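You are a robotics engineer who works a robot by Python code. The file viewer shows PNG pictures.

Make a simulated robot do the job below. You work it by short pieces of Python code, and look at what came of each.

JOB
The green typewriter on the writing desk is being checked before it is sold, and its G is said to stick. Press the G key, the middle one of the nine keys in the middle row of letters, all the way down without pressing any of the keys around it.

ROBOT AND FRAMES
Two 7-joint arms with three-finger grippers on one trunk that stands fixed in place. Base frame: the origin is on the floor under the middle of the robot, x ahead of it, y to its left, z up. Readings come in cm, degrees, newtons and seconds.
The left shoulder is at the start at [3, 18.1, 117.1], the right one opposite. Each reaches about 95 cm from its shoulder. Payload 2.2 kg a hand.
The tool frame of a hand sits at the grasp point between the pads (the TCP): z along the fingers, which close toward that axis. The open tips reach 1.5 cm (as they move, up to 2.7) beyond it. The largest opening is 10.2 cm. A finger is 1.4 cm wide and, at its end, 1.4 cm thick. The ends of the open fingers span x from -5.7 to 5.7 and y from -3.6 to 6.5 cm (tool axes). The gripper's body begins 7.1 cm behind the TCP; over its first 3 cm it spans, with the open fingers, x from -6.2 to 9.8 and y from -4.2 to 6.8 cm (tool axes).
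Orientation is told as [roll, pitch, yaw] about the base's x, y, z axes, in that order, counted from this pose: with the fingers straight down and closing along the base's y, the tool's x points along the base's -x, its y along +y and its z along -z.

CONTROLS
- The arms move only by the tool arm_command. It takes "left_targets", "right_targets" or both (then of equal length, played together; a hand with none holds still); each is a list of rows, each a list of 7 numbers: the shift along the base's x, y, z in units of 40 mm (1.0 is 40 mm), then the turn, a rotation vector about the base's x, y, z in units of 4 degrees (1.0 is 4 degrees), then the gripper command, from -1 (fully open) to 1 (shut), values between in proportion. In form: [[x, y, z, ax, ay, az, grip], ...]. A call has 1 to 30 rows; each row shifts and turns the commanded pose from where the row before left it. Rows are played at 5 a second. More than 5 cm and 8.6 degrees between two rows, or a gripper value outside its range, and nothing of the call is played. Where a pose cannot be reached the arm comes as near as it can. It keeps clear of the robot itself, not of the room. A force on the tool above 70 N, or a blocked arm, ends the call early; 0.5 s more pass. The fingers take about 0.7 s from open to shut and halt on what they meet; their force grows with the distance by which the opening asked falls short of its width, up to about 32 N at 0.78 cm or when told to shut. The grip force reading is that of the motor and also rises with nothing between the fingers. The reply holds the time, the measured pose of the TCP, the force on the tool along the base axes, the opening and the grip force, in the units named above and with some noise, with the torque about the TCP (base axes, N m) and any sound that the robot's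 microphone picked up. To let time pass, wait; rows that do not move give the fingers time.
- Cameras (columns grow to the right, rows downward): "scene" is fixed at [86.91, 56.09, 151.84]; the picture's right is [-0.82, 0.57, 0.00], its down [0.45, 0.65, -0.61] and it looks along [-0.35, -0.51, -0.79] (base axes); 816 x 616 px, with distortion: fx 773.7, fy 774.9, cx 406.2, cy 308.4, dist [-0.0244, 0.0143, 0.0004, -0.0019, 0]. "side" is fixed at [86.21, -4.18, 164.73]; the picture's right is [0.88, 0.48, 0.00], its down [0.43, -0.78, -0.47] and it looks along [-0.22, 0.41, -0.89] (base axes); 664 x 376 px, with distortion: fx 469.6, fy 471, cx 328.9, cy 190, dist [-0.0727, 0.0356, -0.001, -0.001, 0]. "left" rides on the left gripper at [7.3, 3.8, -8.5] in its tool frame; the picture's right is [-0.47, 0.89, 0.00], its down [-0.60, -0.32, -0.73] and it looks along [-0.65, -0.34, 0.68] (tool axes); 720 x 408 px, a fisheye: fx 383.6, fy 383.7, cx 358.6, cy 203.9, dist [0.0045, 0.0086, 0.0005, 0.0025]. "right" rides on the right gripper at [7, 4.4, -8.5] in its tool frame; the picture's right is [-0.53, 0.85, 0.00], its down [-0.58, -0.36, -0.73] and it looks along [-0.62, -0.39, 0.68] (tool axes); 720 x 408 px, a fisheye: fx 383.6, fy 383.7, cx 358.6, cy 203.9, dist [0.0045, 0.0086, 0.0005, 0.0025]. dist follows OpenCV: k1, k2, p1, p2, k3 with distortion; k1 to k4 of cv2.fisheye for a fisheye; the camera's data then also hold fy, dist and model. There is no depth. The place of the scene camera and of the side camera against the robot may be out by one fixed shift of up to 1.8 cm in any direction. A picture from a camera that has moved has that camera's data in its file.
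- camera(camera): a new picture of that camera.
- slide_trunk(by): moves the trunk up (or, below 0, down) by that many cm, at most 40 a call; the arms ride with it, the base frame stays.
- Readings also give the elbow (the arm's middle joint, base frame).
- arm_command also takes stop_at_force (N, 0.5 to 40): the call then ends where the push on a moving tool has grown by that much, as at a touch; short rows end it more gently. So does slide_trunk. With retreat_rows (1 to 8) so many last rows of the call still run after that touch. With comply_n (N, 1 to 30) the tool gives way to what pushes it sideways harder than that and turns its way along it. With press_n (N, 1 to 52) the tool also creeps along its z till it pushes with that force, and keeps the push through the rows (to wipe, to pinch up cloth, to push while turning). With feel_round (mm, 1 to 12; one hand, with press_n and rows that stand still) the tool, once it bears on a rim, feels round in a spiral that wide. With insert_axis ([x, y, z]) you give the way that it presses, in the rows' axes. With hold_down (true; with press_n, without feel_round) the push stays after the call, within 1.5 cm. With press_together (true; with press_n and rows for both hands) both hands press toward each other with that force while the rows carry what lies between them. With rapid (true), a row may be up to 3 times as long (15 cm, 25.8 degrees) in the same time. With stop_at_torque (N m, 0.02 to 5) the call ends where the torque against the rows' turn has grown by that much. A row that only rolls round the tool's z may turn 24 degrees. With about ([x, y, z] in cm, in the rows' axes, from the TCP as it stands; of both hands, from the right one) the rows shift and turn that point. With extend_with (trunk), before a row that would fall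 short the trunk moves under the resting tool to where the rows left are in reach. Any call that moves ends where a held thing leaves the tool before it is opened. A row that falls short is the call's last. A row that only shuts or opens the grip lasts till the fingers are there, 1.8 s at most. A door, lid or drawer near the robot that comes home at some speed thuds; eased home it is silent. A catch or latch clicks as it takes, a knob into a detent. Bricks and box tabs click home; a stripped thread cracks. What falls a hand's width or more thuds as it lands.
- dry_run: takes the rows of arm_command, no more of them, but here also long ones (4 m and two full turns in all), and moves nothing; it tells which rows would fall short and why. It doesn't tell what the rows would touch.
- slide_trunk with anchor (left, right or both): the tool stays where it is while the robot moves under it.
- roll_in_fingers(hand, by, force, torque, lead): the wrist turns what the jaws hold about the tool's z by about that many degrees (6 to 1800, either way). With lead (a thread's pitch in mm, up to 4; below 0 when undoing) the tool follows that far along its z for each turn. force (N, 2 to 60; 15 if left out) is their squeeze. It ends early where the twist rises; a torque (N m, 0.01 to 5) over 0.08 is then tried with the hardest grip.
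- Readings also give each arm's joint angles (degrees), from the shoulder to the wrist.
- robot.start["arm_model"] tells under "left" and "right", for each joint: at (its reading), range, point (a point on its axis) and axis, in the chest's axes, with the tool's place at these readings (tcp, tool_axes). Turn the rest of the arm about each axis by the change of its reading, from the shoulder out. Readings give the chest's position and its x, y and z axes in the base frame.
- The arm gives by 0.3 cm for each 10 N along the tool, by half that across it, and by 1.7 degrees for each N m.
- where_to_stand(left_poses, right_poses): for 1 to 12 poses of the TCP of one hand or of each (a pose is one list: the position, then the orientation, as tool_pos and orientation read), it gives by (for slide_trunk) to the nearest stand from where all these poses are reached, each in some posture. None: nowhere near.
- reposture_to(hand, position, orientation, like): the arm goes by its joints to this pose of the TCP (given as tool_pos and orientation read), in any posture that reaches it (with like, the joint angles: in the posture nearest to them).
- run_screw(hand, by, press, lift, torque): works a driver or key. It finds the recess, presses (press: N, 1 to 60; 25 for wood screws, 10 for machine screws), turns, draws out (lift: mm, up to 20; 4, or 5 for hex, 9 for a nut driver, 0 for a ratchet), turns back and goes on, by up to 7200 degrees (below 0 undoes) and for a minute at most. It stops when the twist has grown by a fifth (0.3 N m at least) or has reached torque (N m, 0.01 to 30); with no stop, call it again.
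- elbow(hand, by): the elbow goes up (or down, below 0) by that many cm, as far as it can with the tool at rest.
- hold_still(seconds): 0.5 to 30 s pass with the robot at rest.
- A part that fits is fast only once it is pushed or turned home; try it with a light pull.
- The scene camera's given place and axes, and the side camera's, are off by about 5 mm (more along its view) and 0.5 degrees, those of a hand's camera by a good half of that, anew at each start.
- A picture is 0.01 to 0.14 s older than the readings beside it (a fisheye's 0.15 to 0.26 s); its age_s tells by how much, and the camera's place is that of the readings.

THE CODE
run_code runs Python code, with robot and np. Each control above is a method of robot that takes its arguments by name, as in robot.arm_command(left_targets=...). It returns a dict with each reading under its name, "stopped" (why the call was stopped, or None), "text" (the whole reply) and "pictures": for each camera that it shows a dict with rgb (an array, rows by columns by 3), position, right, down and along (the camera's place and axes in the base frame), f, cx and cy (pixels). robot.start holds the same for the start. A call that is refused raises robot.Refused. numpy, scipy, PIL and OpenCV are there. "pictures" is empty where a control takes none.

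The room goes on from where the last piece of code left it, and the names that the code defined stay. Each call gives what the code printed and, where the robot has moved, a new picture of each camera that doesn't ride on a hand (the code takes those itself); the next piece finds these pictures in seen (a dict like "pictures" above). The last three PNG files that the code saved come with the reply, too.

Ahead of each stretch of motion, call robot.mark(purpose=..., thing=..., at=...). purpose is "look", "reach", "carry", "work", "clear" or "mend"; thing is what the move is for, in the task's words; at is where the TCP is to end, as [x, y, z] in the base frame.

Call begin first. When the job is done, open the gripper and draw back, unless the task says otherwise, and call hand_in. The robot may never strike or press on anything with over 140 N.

Request:
begin()

```text
The code runs in /workdir/runs/start0.
time_s: 0.0
left_tool_pos: [46.76, 35.3, 101.0]
left_orientation: [-0.1, 0.1, 0.1]
left_wrist_force: [0.0, -0.1, -0.5]
left_wrist_torque: [0.01, 0.01, 0.0]
left_grip_width: 9.97
left_gripper_force: 0.0
left_joint angles: [17.5, 17.6, 8.8, 106.1, -27.7, 44.6, 1.8]
left_elbow: [19.37, 34.2, 146.51]
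right_tool_pos: [62.75, -9.18, 104.57]
right_orientation: [0.0, 0.2, 0.0]
right_wrist_force: [-0.6, -0.6, 0.3]
right_wrist_torque: [-0.02, -0.02, 0.01]
right_grip_width: 9.96
right_gripper_force: 0.1
right_joint angles: [-11.4, 50.4, -8.0, 81.7, -22.5, 61.7, 23.1]
right_elbow: [32.24, -20.5, 140.95]
trunk travel left (down, up): [-25.6, 28.4]
chest position: [0.52, 0.04, 116.97]
chest axes: [[1.0, -0.0002, -0.0034], [0.0002, 1.0, -0.0009], [0.0034, 0.0009, 1.0]]
at 0 s; pictures: scene, side
```

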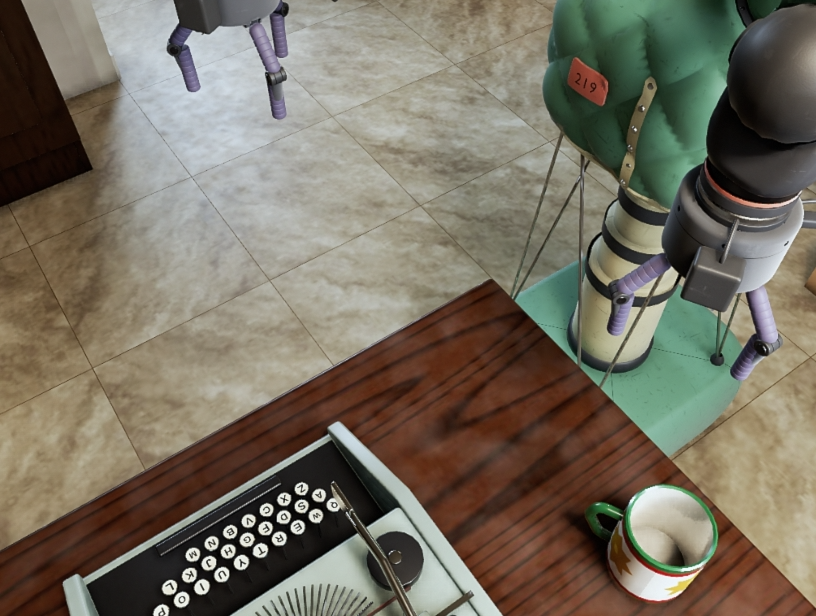

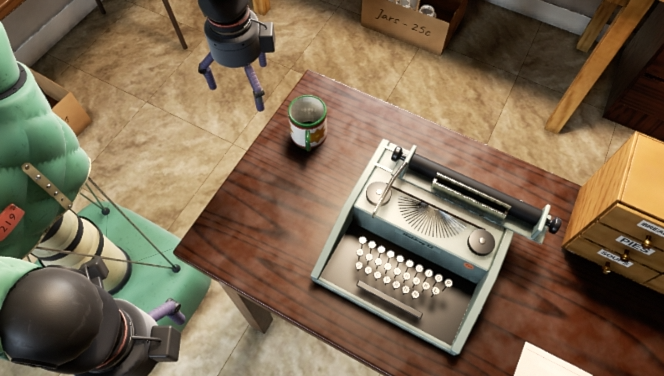

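```python
import cv2, json
from PIL import Image
P=robot.start['pictures']
print(robot.start.keys())
for k,v in P.items():
    print(k,{a:b for a,b in v.items() if a!='rgb'})
def crop(p,box,s,name):
    im=Image.fromarray(p['rgb']).crop(box); im=im.resize((im.width*s,im.height*s),Image.BICUBIC); im.save(name)
crop(P['scene'],(130,450,370,616),5,'a.png')
crop(P['side'],(330,220,480,330),8,'b.png')
print(robot.start['arm_model'])
l=robot.camera(camera='left');r=robot.camera(camera='right')
print(l['text'])
Image.fromarray(np.vstack([l['pictures']['left']['rgb'],r['pictures']['right']['rgb']])).save('c.png')
for v in (l['pictures']['left'],r['pictures']['right']): print({a:b for a,b in v.items() if a!='rgb'})
```

```text
dict_keys(['stopped', 'text', 'time_s', 'left_tool_pos', 'left_orientation', 'left_wrist_force', 'left_wrist_torque', 'left_grip_width', 'left_gripper_force', 'left_joint angles', 'left_elbow', 'right_tool_pos', 'right_orientation', 'right_wrist_force', 'right_wrist_torque', 'right_grip_width', 'right_gripper_force', 'right_joint angles', 'right_elbow', 'trunk travel left (down, up)', 'chest position', 'chest axes', 'pictures', 'arm_model'])
scene {'position': array([ 86.91,  56.09, 151.84]), 'right': array([-0.8238,  0.5668,  0.    ]), 'down': array([ 0.4473,  0.6501, -0.6142]), 'along': array([-0.3482, -0.506 , -0.7891]), 'f': 773.7, 'cx': 406.2, 'cy': 308.4, 'fy': 774.9, 'dist': array([-0.0244,  0.0143,  0.0004, -0.0019,  0.    ]), 'model': 'radial', 'age_s': 0.045}
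right {'position': array([ 55.78,  -4.81, 112.95]), 'right': array([5.339e-01, 8.456e-01, 1.000e-04]), 'down': array([ 0.5771, -0.3644,  0.7308]), 'along': array([ 0.618 , -0.3901, -0.6826]), 'f': 383.6, 'cx': 358.6, 'cy': 203.9, 'fy': 383.7, 'dist': array([0.0045, 0.0086, 0.0005, 0.0025]), 'model': 'fisheye', 'age_s': 0.233}
left {'position': array([ 39.6 ,  39.17, 109.5 ]), 'right': array([ 4.639e-01,  8.860e-01, -4.000e-04]), 'down': array([ 0.6051, -0.3165,  0.7306]), 'along': array([ 0.6471, -0.3391, -0.6828]), 'f': 383.6, 'cx': 358.6, 'cy': 203.9, 'fy': 383.7, 'dist': array([0.0045, 0.0086, 0.0005, 0.0025]), 'model': 'fisheye', 'age_s': 0.206}
side {'position': array([ 86.21,  -4.18, 164.73]), 'right': array([0.8763, 0.4817, 0.    ]), 'down': array([ 0.4264, -0.7757, -0.4653]), 'along': array([-0.2241,  0.4078, -0.8851]), 'f': 469.6, 'cx': 328.9, 'cy': 190.0, 'fy': 471.0, 'dist': array([-0.0727,  0.0356, -0.001 , -0.001 ,  0.    ]), 'model': 'radial', 'age_s': 0.04}
{'left': {'at': [17.52, 17.56, 8.81, 106.06, -27.67, 44.63, 1.83], 'range': [[-129.0, 129.0], [-84.0, 118.0], [-26.0, 95.0], [2.0, 147.0], [-164.0, 164.0], [-115.0, 115.0], [-172.0, 172.0]], 'point': [[2.65, 12.29, -15.58], [2.6, 18.02, 0.16], [7.93, 25.72, 16.37], [19.06, 34.19, 29.38], [29.31, 35.63, 23.93], [45.91, 35.12, 7.31], [45.95, 35.12, 0.31]], 'axis': [[-0.0032, 0.342, 0.9397], [-0.2998, 0.8961, -0.3272], [-0.2998, 0.8961, -0.3272], [-0.2998, 0.8961, -0.3272], [-0.7064, 0.022, 0.7075], [0.0322, 0.9995, 0.001], [-0.0059, -0.0009, 1.0]], 'slides': [False, False, False, False, False, False, False], 'tcp': [46.04, 35.14, -15.54], 'tool_axes': [[-1.0, 0.0002, -0.0059], [0.0002, 1.0, 0.0009], [0.0059, 0.0009, -1.0]]}, 'right': {'at': [-11.37, 50.43, -7.96, 81.74, -22.47, 61.7, 23.14], 'range': [[-129.0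, 129.0], [-84.0, 118.0], [-26.0, 95.0], [2.0, 147.0], [-164.0, 164.0], [-115.0, 115.0], [-172.0, 172.0]], 'point': [[2.65, -12.47, -15.6], [2.6, -18.23, 0.13], [16.7, -19.66, 12.35], [31.8, -20.67, 24.01], [42.87, -17.52, 21.92], [61.97, -9.39, 10.9], [62.01, -9.38, 3.9]], 'axis': [[0.0032, 0.3438, -0.9391], [-0.1982, 0.9206, 0.3363], [-0.1982, 0.9206, 0.3363], [-0.1982, 0.9206, 0.3363], [0.8125, 0.3463, -0.469], [-0.3927, 0.9197, -0.0012], [0.0058, 0.0011, -1.0]], 'slides': [False, False, False, False, False, False, False], 'tcp': [62.1, -9.36, -11.95], 'tool_axes': [[-1.0, 0.0003, -0.0058], [0.0003, 1.0, 0.0011], [0.0058, 0.0011, -1.0]]}}
taken
{'position': array([ 39.6 ,  39.17, 109.5 ]), 'right': array([ 4.639e-01,  8.860e-01, -4.000e-04]), 'down': array([ 0.6051, -0.3165,  0.7306]), 'along': array([ 0.6471, -0.3391, -0.6828]), 'f': 383.6, 'cx': 358.6, 'cy': 203.9, 'fy': 383.7, 'dist': array([0.0045, 0.0086, 0.0005, 0.0025]), 'model': 'fisheye', 'age_s': 0.206}
{'position': array([ 55.78,  -4.81, 112.95]), 'right': array([5.339e-01, 8.456e-01, 1.000e-04]), 'down': array([ 0.5771, -0.3644,  0.7308]), 'along': array([ 0.618 , -0.3901, -0.6826]), 'f': 383.6, 'cx': 358.6, 'cy': 203.9, 'fy': 383.7, 'dist': array([0.0045, 0.0086, 0.0005, 0.0025]), 'model': 'fisheye', 'age_s': 0.233}
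at 0 s; pictures: a.png, b.png, c.png
```

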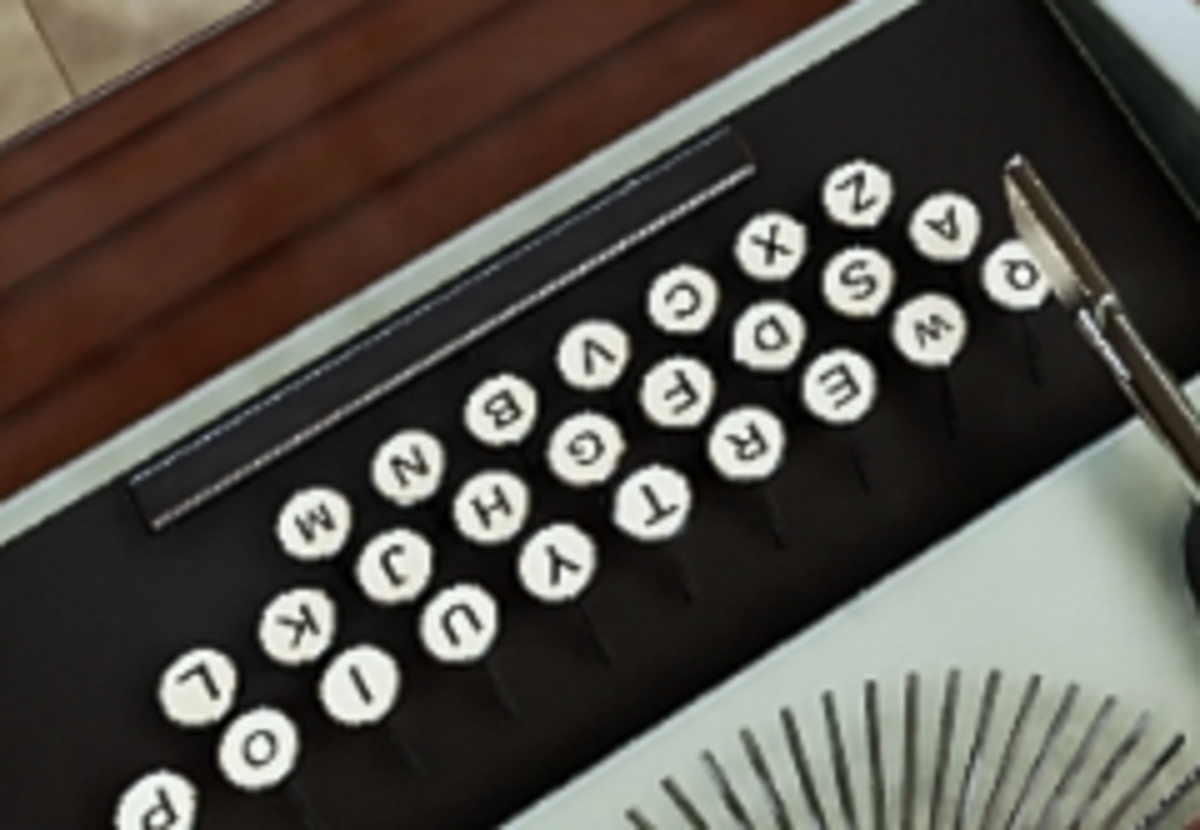

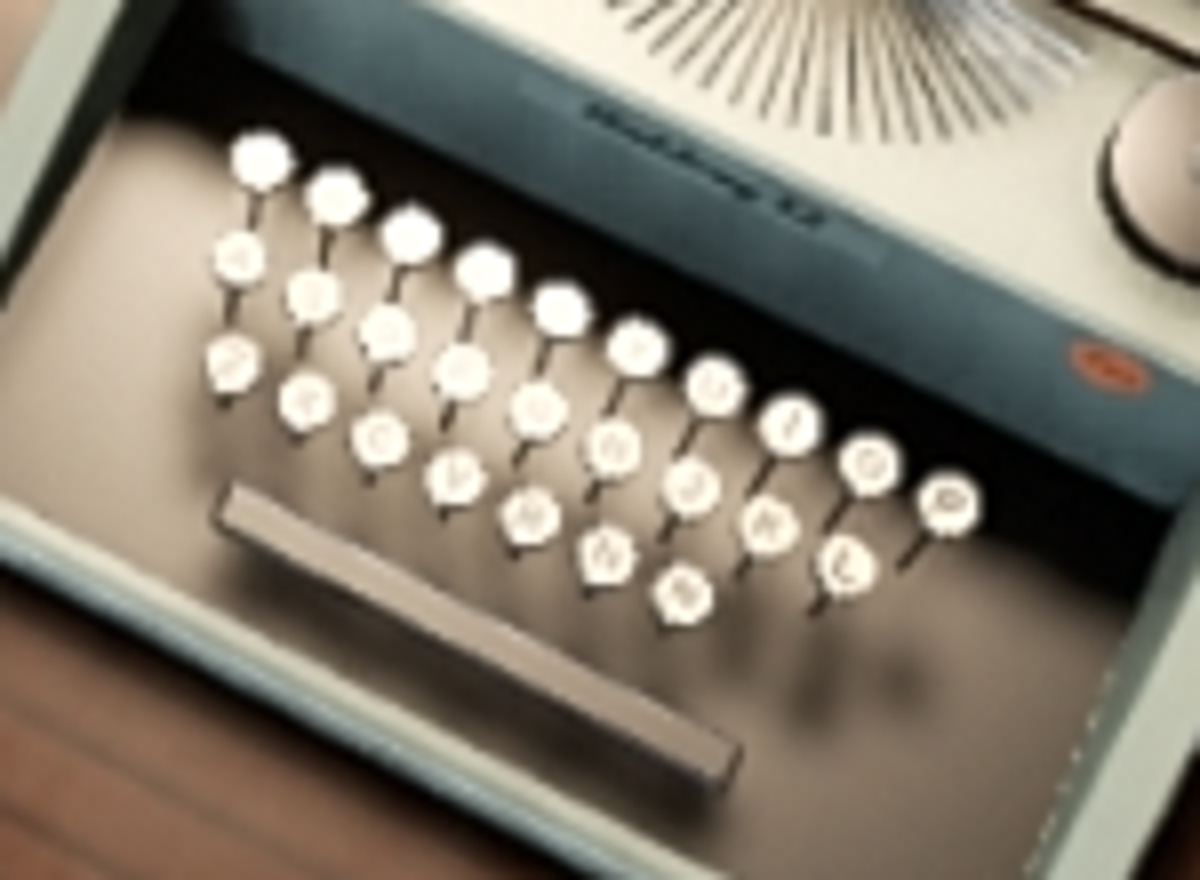

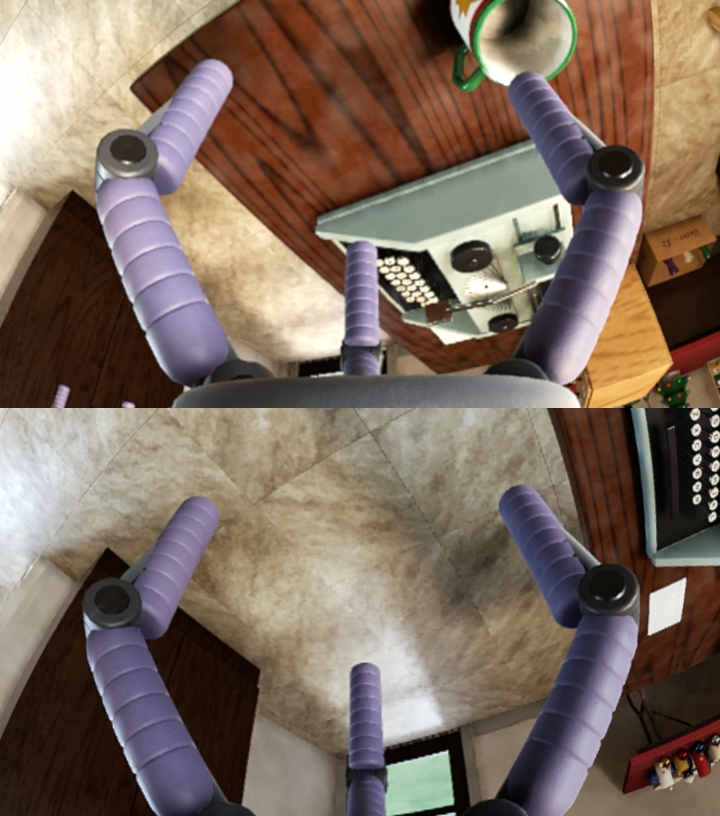

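```python
from scipy.optimize import least_squares
from scipy.spatial.transform import Rotation as Rot
def K(p): return np.array([[p['f'],0,p['cx']],[0,p['fy'],p['cy']],[0,0,1.]])
def Rc(p): return np.array([p['right'],p['down'],p['along']]).T
def ray(p,uv):
    uv=np.array(uv,float).reshape(-1,1,2)
    if p['model']=='fisheye': n=cv2.fisheye.undistortPoints(uv,K(p),np.array(p['dist'],float))
    else: n=cv2.undistortPoints(uv,K(p),np.array(p['dist'],float))
    n=n.reshape(-1,2); d=np.c_[n,np.ones(len(n))]@Rc(p).T
    return d/np.linalg.norm(d,axis=1,keepdims=True)
def proj(p,X):
    X=np.array(X,float).reshape(-1,3); c=(X-p['position'])@Rc(p)
    if p['model']=='fisheye': u,_=cv2.fisheye.projectPoints(c.reshape(-1,1,3),np.zeros(3),np.zeros(3),K(p),np.array(p['dist'],float))
    else: u,_=cv2.projectPoints(c,np.zeros(3),np.zeros(3),K(p),np.array(p['dist'],float))
    return u.reshape(-1,2)
def tri(obs):
    A=np.zeros((3,3));b=np.zeros(3)
    for p,uv in obs:
        d=ray(p,uv)[0];M=np.eye(3)-np.outer(d,d);A+=M;b+=M@p['position']
    X=np.linalg.solve(A,b)
    return X,[np.linalg.norm(np.cross(X-p['position'],ray(p,uv)[0])) for p,uv in obs]
sc={'Z':(857,193),'X':(770,245),'C':(683,299),'V':(593,354),'B':(501,409),'N':(408,466),'M':(314,523),
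'A':(945,228),'S':(858,281),'D':(769,335),'F':(678,391),'G':(586,448),'H':(491,507),'J':(395,566),'K':(297,626),'L':(198,687),
'W':(929,329),'E':(839,385),'R':(746,443),'T':(652,502),'Y':(557,562),'U':(459,623),'I':(359,685),'O':(259,748)}
sd={'Q':(261,160),'W':(335,197),'E':(410,235),'R':(485,271),'T':(560,310),'Y':(637,348),'U':(714,386),'I':(790,425),'O':(869,464),'P':(947,503),
'A':(238,258),'S':(312,295),'D':(387,333),'F':(461,371),'G':(537,409),'H':(612,448),'J':(690,487),'K':(767,526),'L':(845,566),
'Z':(232,363),'X':(306,401),'C':(380,439),'V':(455,477),'B':(530,516),'N':(606,556),'M':(682,595)}
scp={k:(130+(v[0]+.5)/5-.5,450+(v[1]+.5)/5-.5) for k,v in sc.items()}
sdp={k:(330+(v[0]+.5)/8-.5,220+(v[1]+.5)/8-.5) for k,v in sd.items()}
KX={}
for k in sc:
    X,e=tri([(P['scene'],scp[k]),(P['side'],sdp[k])]);KX[k]=X;print(k,X.round(2),np.round(e,2))
for cam,box,s,n in (('left',(350,230,470,330),8,'a.png'),('right',(640,0,720,130),7,'b.png')):
    p=P[cam]
    im=np.array(Image.fromarray(p['rgb']).crop(box).resize(((box[2]-box[0])*s,(box[3]-box[1])*s),Image.BICUBIC))
    for k,X in KX.items():
        u=(proj(p,X)[0]-box[:2]+.5)*s
        cv2.circle(im,tuple(int(a) for a in u),3,(255,0,0),-1); cv2.putText(im,k,tuple(int(a) for a in u),0,.5,(255,0,0),1)
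    Image.fromarray(im).save(n)
```

```text
Z [77.15 23.28 81.07] [0.29 0.29]
X [79.09 23.27 81.09] [0.28 0.28]
C [81.   23.28 81.07] [0.28 0.28]
V [82.93 23.29 81.07] [0.26 0.26]
B [84.86 23.28 81.07] [0.24 0.24]
N [86.8  23.27 81.03] [0.23 0.23]
M [88.71 23.27 81.03] [0.22 0.22]
A [76.23 25.31 82.02] [0.27 0.27]
S [78.15 25.31 82.05] [0.27 0.27]
D [80.09 25.3  82.07] [0.27 0.27]
F [82.01 25.3  82.05] [0.25 0.25]
G [83.94 25.31 82.06] [0.25 0.25]
H [85.87 25.3  82.02] [0.22 0.22]
J [87.81 25.31 82.03] [0.22 0.22]
K [89.74 25.31 82.04] [0.2 0.2]
L [91.67 25.3  82.02] [0.2 0.2]
W [77.66 27.34 83.08] [0.26 0.26]
E [79.59 27.33 83.07] [0.26 0.26]
R [81.52 27.35 83.11] [0.24 0.24]
T [83.44 27.34 83.07] [0.23 0.23]
Y [85.37 27.35 83.07] [0.23 0.23]
U [87.31 27.35 83.08] [0.22 0.22]
I [89.23 27.34 83.06] [0.19 0.19]
O [91.15 27.35 83.06] [0.2 0.2]
at 0 s; pictures: a.png, b.png
```

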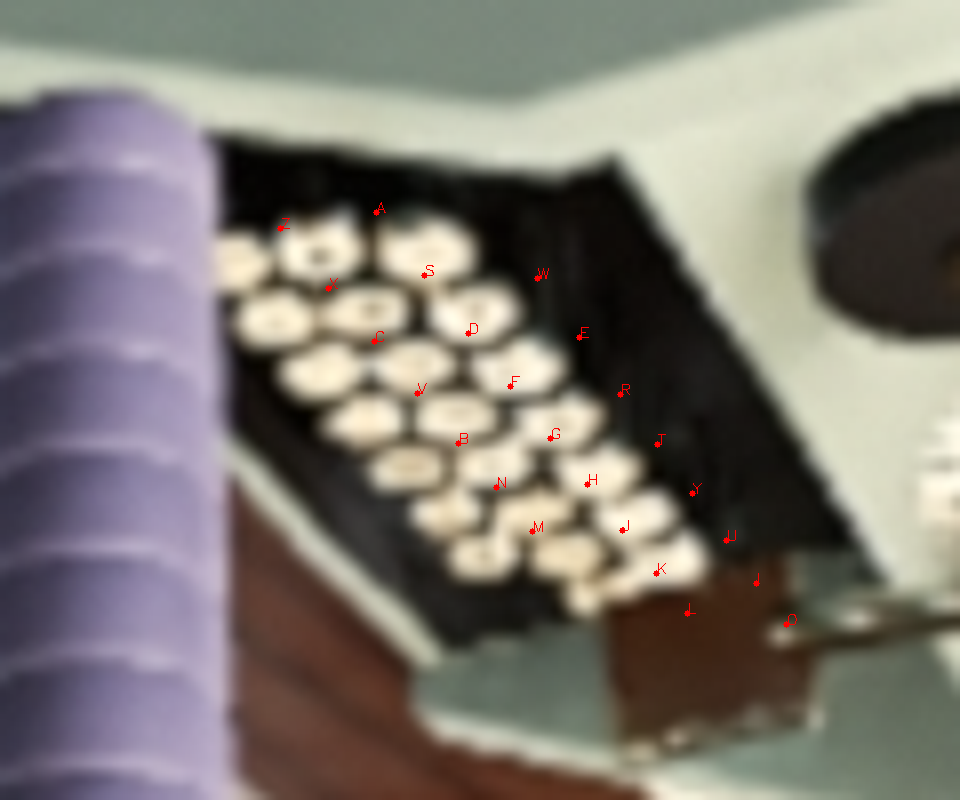

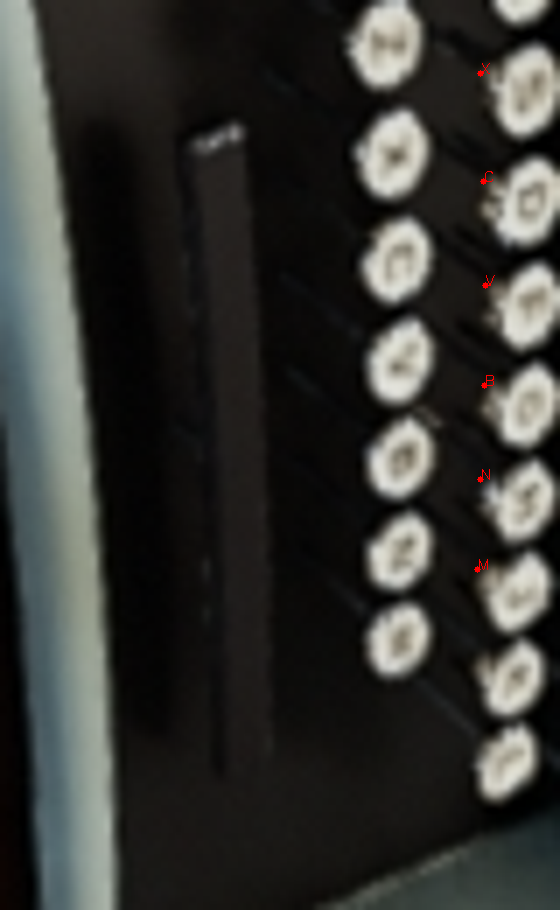

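```python
rt={'Z':(387,44),'X':(393,154),'C':(396,260),'V':(400,361),'B':(400,459),'N':(399,551),'M':(398,640),'S':(527,91),'D':(530,200),'F':(529,305),'G':(527,406),'H':(524,501),'J':(519,592),'K':(514,679),'L':(508,762)}
lf={'X':(276,320),'C':(321,371),'V':(366,419),'B':(409,466),'N':(447,510),'M':(483,555),'A':(320,252),'S':(367,311),'D':(413,365),'F':(456,415),'G':(493,464),'W':(474,312),'E':(519,367),'R':(560,421),'T':(597,469),'Y':(635,515)}
rtp={k:(640+(v[0]+.5)/7-.5,(v[1]+.5)/7-.5) for k,v in rt.items()}
lfp={k:(350+(v[0]+.5)/8-.5,230+(v[1]+.5)/8-.5) for k,v in lf.items()}
for k in rt:
    if k in lf:
        X,e=tri([(P['right'],rtp[k]),(P['left'],lfp[k])]);print(k,X.round(2),np.round(e,2),(X-KX[k]).round(2))
crop(P['left'],(0,0,720,408),2,'a.png')
crop(P['scene'],(140,0,320,140),6,'b.png')
crop(P['scene'],(590,200,816,400),5,'c.png')
```

```text
X [80.28 21.79 80.57] [0.01 0.01] [ 1.19 -1.48 -0.52]
C [82.22 21.78 80.54] [0. 0.] [ 1.22 -1.5  -0.53]
V [84.17 21.82 80.52] [0.01 0.01] [ 1.23 -1.47 -0.55]
B [86.16 21.84 80.49] [0.01 0.01] [ 1.3  -1.44 -0.58]
N [88.09 21.83 80.48] [0.02 0.02] [ 1.29 -1.44 -0.55]
M [90.   21.81 80.54] [0.01 0.01] [ 1.29 -1.46 -0.48]
S [79.35 23.83 81.58] [0. 0.] [ 1.2  -1.48 -0.47]
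D [81.29 23.86 81.58] [0.01 0.01] [ 1.2  -1.45 -0.49]
F [83.25 23.87 81.54] [0.01 0.01] [ 1.24 -1.43 -0.51]
G [85.16 23.83 81.57] [0.03 0.03] [ 1.22 -1.48 -0.49]
at 0 s; pictures: a.png, b.png, c.png
```

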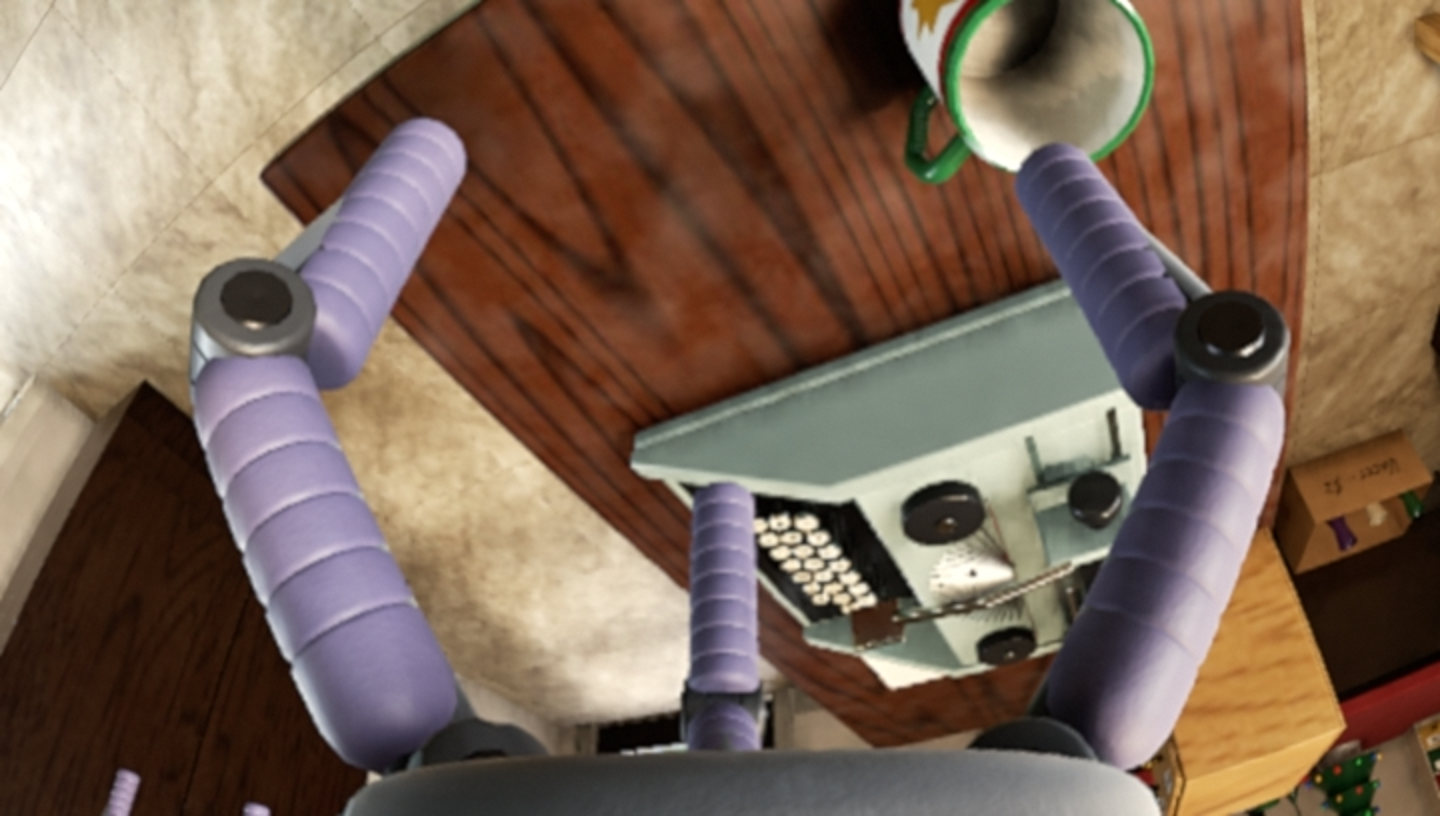

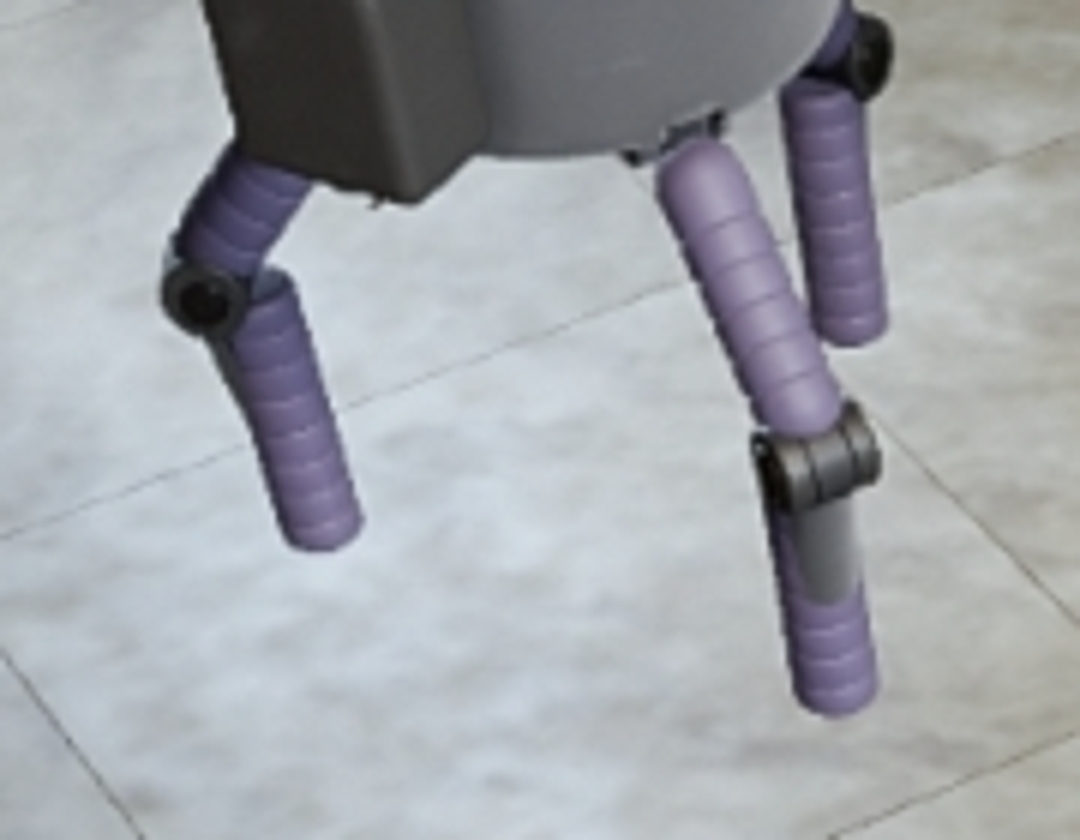

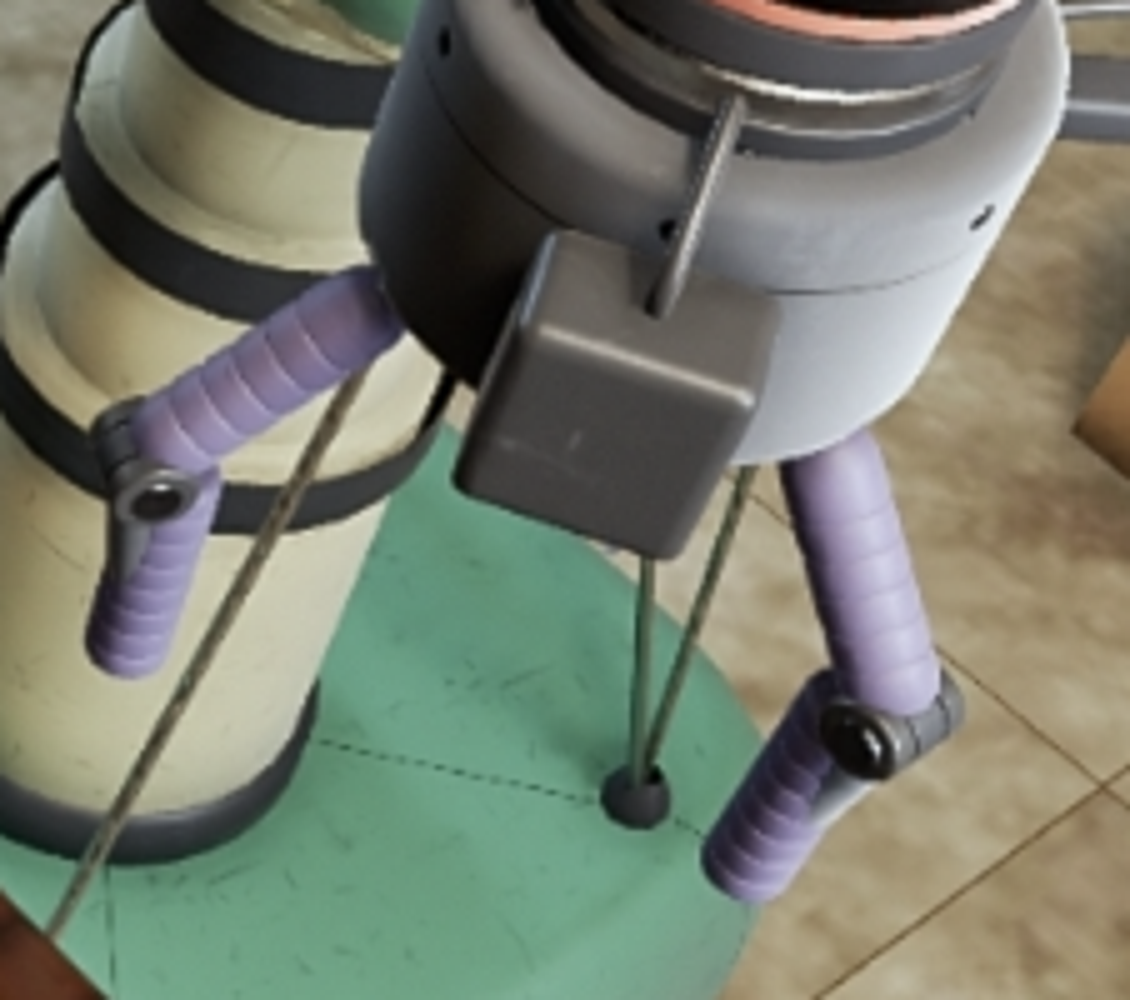

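```python
AM=robot.start['arm_model']['left']
def fk(q):
    R=np.eye(3);t=np.zeros(3);pts=[]
    for i in range(7):
        a=np.array(AM['axis'][i]);a=a/np.linalg.norm(a);p=np.array(AM['point'][i])
        pts.append(R@p+t)
        Ri=Rot.from_rotvec(a*np.radians(q[i]-AM['at'][i])).as_matrix()
        t=R@(p-Ri@p)+t;R=R@Ri
    return R@np.array(AM['tcp'])+t,R@np.array(AM['tool_axes']).T,np.array(pts)
from scipy.optimize import minimize
r=minimize(lambda q:-fk(q)[2][5][0],AM['at'],bounds=AM['range']);print(r.x.round(1),fk(r.x)[2].round(1))
for x,pitch in ((76,0),(78,0),(80,0),(85,0),(80,-10),(82,-15),(85,-20),(85,-30)):
    w=robot.where_to_stand(left_poses=[[x,19,82,0,pitch,0]]);print(x,pitch,w['text'])
crop(P['side'],(290,120,570,370),4,'a.png')
crop(P['scene'],(50,400,510,616),3,'b.png')
```

```text
[  0.1  90.2 -11.5  17.8 -27.7  44.6   1.8] [[  2.6  12.3 -15.6]
 [  2.6  18.    0.2]
 [ 21.3  18.    0.2]
 [ 40.4  18.    0.2]
 [ 51.8  18.9   2.6]
 [ 75.2  18.    0.2]
 [ 79.7  18.5  -5.2]]
76 0 by: None
78 0 by: None
80 0 by: None
85 0 by: None
80 -10 by: None
82 -15 by: None
85 -20 by: None
85 -30 by: None
at 0 s; pictures: scene, side, a.png, b.png
```

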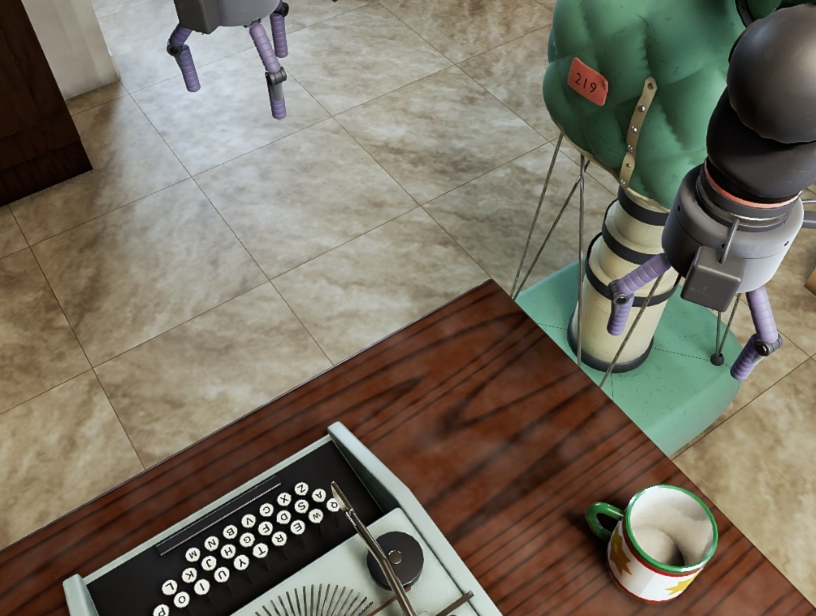

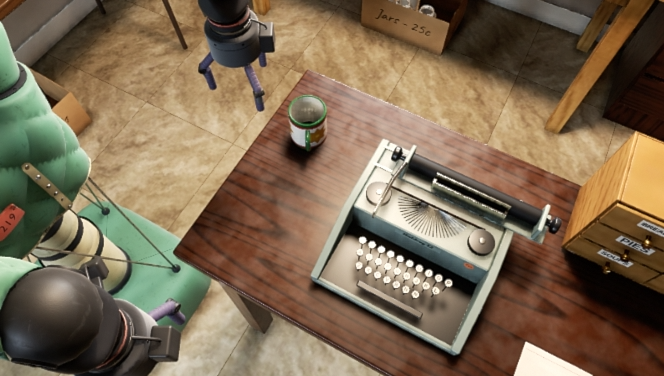

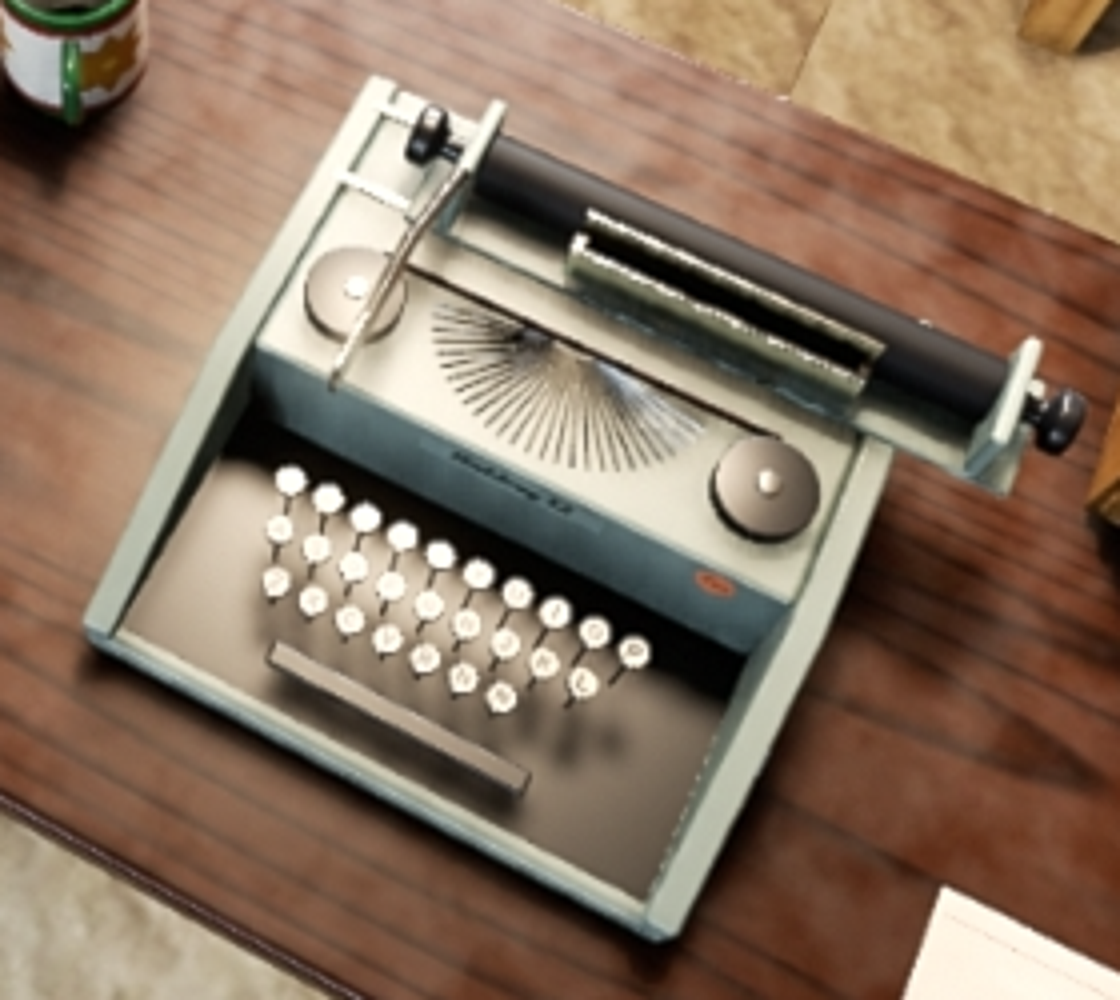

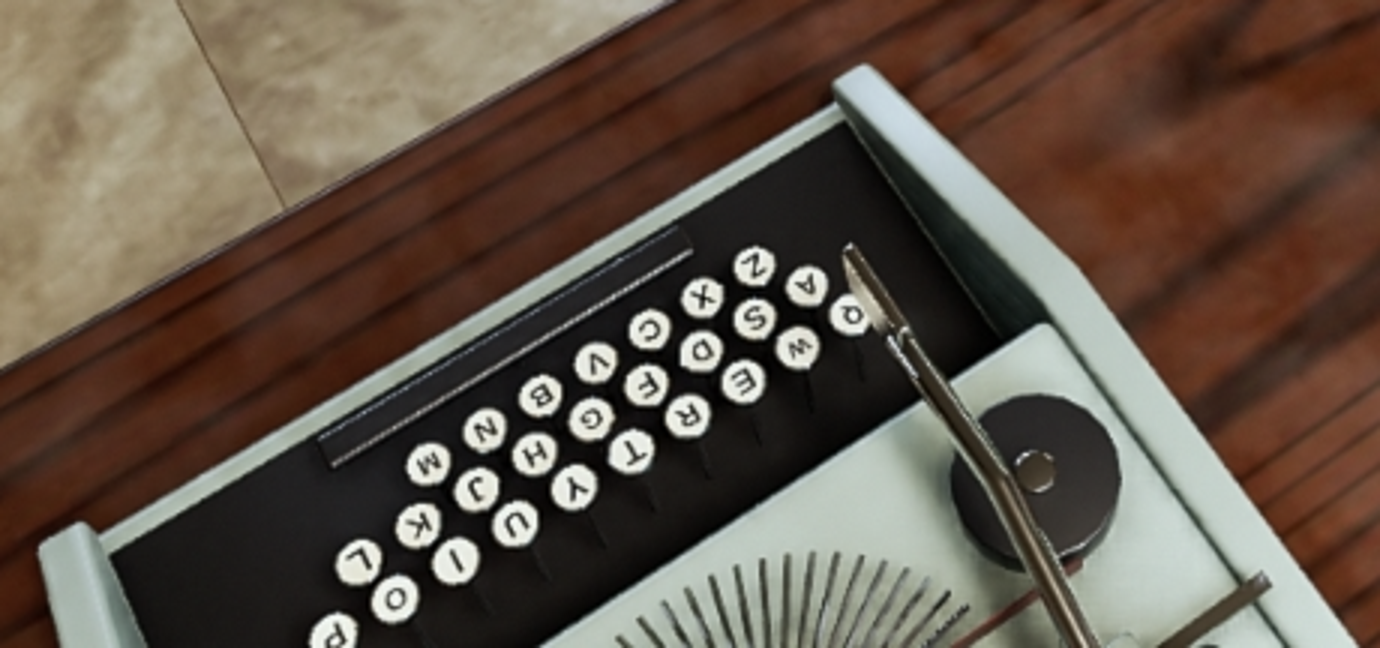

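```python
SH=np.array([1.23,-1.47,-0.51])
def s4(u,v): return (290+(u+.5)/4-.5,120+(v+.5)/4-.5)
def c3(u,v): return (50+(u+.5)/3-.5,400+(v+.5)/3-.5)
for n,a,b in (('lever tip',(850,246),(333,378)),('space L back',(692,250),(278,642)),('space L front',(680,227),(268,657)),('space R back',(333,465),(530,773)),('space R front',(319,437),(521,790)),
  ('wallL front out',(866,64),(84,622)),('wallL front in',(834,82),(108,632)),('wallR front in',(82,522),(648,917)),('wallR front out',(40,545),(675,932)),('deck L front',(1045,322),(258,343)),('wall knee out',(1082,270),(222,330)),('spool',(1035,470),(356,287)),('lever bend',(1003,485),(412,235)),('front rail L',(845,118),(118,630))):
    X,e=tri([(P['scene'],c3(*a)),(P['side'],s4(*b))]);print(n,(X+SH).round(1),np.round(e,2))
X,e=tri([(P['scene'],(492,279)),(P['side'],(175,250))]);print('desk corner',(X+SH).round(1),e)
X,e=tri([(P['scene'],(671,529)),(P['side'],(308,110))]);print('mug top',(X+SH).round(1),e)
for x,pitch in ((70,0),(72,0),(73,0),(74,0),(75,0),(78,-20),(80,-20),(81,-20),(82,-20),(82,-30),(84,-30),(85,-40)):
    w=robot.where_to_stand(left_poses=[[x,19,82,0,pitch,0]]);print(x,pitch,w['text'])
cur=np.array(robot.start['left_tool_pos'])
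for x,pitch in ((72,0),(74,0),(76,0),(80,0),(82,-20),(85,-20)):
    d=robot.dry_run(left_targets=[list((np.array([x,19,82])-cur)/4)+[0,pitch/4,0,-1]]);print(x,pitch,d['text'])
```

```text
lever tip [77.4 27.7 91. ] [0.35 0.35]
space L back [79.7 19.6 79.4] [0.32 0.32]
space L front [79.6 18.7 79.5] [0.31 0.31]
space R back [92.5 19.6 79.4] [0.28 0.28]
space R front [92.5 18.6 79.6] [0.25 0.25]
wallL front out [71.  16.4 78.5] [0.39 0.39]
wallL front in [72.3 16.4 78.6] [0.34 0.34]
wallR front in [99.8 16.5 78.6] [0.26 0.26]
wallR front out [101.1  16.4  78.6] [0.24 0.24]
deck L front [72.7 30.4 84.9] [0.35 0.35]
wall knee out [71.  29.9 85.5] [0.37 0.37]
spool [75.7 34.5 86.4] [0.29 0.29]
lever bend [77.5 35.7 90.9] [0.25 0.25]
front rail L [72.5 17.1 77.2] [0.35 0.35]
desk corner [43.7  8.4 75.6] [np.float64(0.6377638050045665), np.float64(0.6377638050045694)]
mug top [53.7 45.9 84.3] [np.float64(0.46734293335881755), np.float64(0.4673429333588322)]
70 0 by: -10.0
72 0 by: None
73 0 by: None
74 0 by: None
75 0 by: None
78 -20 by: -10.0
80 -20 by: None
81 -20 by: None
82 -20 by: None
82 -30 by: -10.0
84 -30 by: None
85 -40 by: -10.0
72 0 every row is in reach
74 0 every row is in reach
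76 0 left hand would fall short: row 1 (row 1: the arm is stretched; short by 1.5 cm and 0.0 degrees; no clear posture reaches the last pose from here; it does with the tool turned by [21.0, -21.0, 0.0] degrees about the base axes; with extend_with the robot looks for a place from which the rows are in reach)
80 0 left hand would fall short: row 1 (row 1: the arm is stretched; short by 6.2 cm and 0.0 degrees; no clear posture reaches the last pose from here; it does with the tool turned by [0.0, -30.0, 0.0] degrees about the base axes; with extend_with the robot looks for a place from which the rows are in reach)
82 -20 every row is in reach
85 -20 left hand would fall short: row 1 (row 1: the arm is stretched; short by 3.5 cm and 1.0 degrees; no clear posture reaches the last pose from here; it does with the tool turned by [0.0, -30.0, 0.0] degrees about the base axes; with extend_with the robot looks for a place from which the rows are in reach)
at 0 s; pictures: scene, side
```

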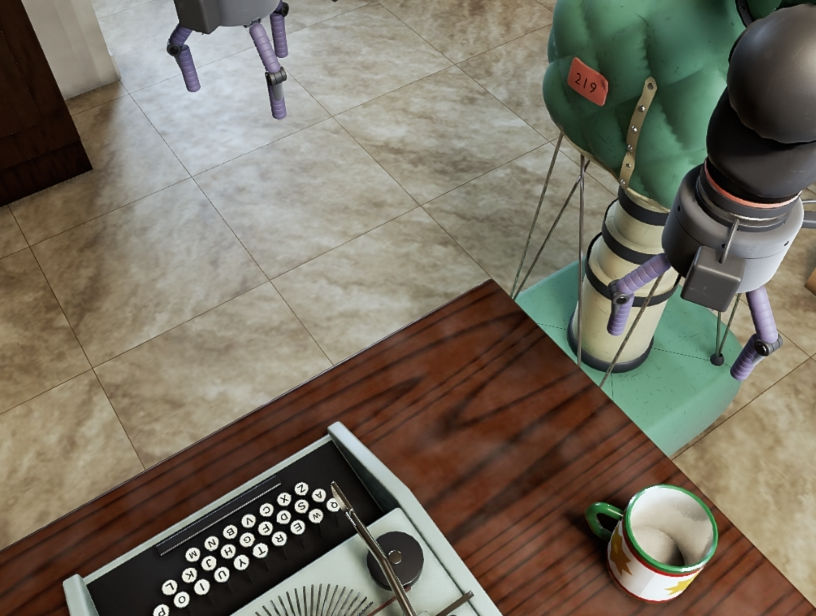

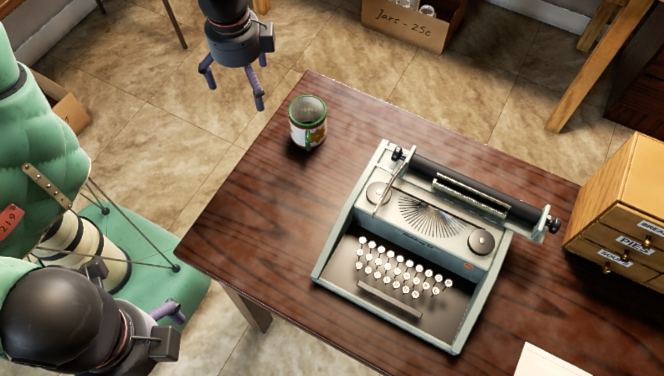

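```python
# floor height from the stems' feet
for k,uv in (('Y',(610,665)),('U',(519,720)),('T',(692,603)),('R',(783,549)),('W',(955,438))):
    u=(130+(uv[0]+.5)/5-.5,450+(uv[1]+.5)/5-.5)
    zs=np.arange(72,83,.05);pp=proj(P['scene'],[[KX[k][0],KX[k][1],z] for z in zs]);i=np.argmin(np.linalg.norm(pp-u,axis=1));print(k,zs[i]+SH[2],np.linalg.norm(pp[i]-u))
for k,uv in (('P',(900,572)),('L',(812,614)),('M',(660,632)),('B',(513,560)),('G',(514,466)),('Z',(222,408))):
    u=(330+(uv[0]+.5)/8-.5,220+(uv[1]+.5)/8-.5)
    X=KX[k] if k in KX else KX['O']+[1.93,0,0]
    off=proj(P['side'],X)[0]-sdp[k]
    zs=np.arange(72,83,.05);pp=proj(P['side'],[[X[0],X[1],z] for z in zs])-off;i=np.argmin(np.linalg.norm(pp-u,axis=1));print(k,zs[i]+SH[2],np.linalg.norm(pp[i]-u))
R0=np.diag([-1.,1,-1])
def RT(o): return Rot.from_euler('xyz',o,degrees=True).as_matrix()@R0
ps=dict(P['scene']);ps['position']=P['scene']['position']+SH
pd=dict(P['side']);pd['position']=P['side']['position']+SH
T0=np.array(robot.start['left_tool_pos']);Rl=RT(robot.start['left_orientation'])
def c5(u,v): return (590+(u+.5)/5-.5,200+(v+.5)/5-.5)
for n,a,b in (('tipA',(748,872),(1055/2,165/2)),('knuckleA',(885,720),(1235/2,345/2)),('tipC',(125,650),(723/2,490/2)),('knuckleC',(135,460),(722/2,712/2))):
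    X,e=tri([(ps,c5(*a)),(P['left'],b)]);print(n,((X-T0)@Rl).round(2),np.round(e,2))
# overlay a wire model
def ring(r,z,c=(0,0)): 
    a=np.linspace(0,2*np.pi,40);return np.c_[c[0]+r*np.cos(a),c[1]+r*np.sin(a),np.full(40,z)]
def overlay(p,box,s,curves,name):
    im=np.array(Image.fromarray(p['rgb']).crop(box).resize(((box[2]-box[0])*s,(box[3]-box[1])*s),Image.BICUBIC))
    for c in curves:
        u=(proj(p,c)-box[:2]+.5)*s-.5
        cv2.polylines(im,[np.round(u*16).astype(np.int32)],False,(255,0,0),1,cv2.LINE_AA,4)
    Image.fromarray(im).save(name)
FA={'A':90,'B':-30,'C':210}
def fdir(f): a=np.radians(FA[f]);return np.array([np.cos(a),np.sin(a),0])
cv=[ring(.7,1.5,5.8*fdir(f)) for f in FA]+[ring(4.3,-7.1),ring(4.3,-13)]
cw=[c@Rl.T+T0 for c in cv]
overlay(ps,(590,150,816,400),4,cw,'a.png');overlay(pd,(180,0,300,120),8,cw,'b.png');overlay(P['left'],(0,0,720,408),2,cw[:3],'c.png')
```

```text
Y 76.98999999999968 3.1962690940834113
U 77.08999999999968 3.5079939878409827
T 77.38999999999966 2.204332326525228
R 77.28999999999967 2.5739066762067946
W 77.43999999999966 2.664047657005015
P 77.18999999999967 0.6121911426244798
L 77.48999999999965 0.18550553360637098
M 77.28999999999967 0.03255514717464562
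B 76.98999999999968 0.2482710183846506
G 77.18999999999967 0.02977308000635638
Z 77.18999999999967 0.3095862081664303
tipA [-0.08  6.36  1.86] [0.25 0.25]
knuckleA [ 0.04  6.97 -2.89] [0.14 0.14]
tipC [-5.16 -2.43  1.91] [0.02 0.02]
knuckleC [-5.89 -2.92 -3.07] [0.04 0.04]
at 0 s; pictures: a.png, b.png, c.png
```

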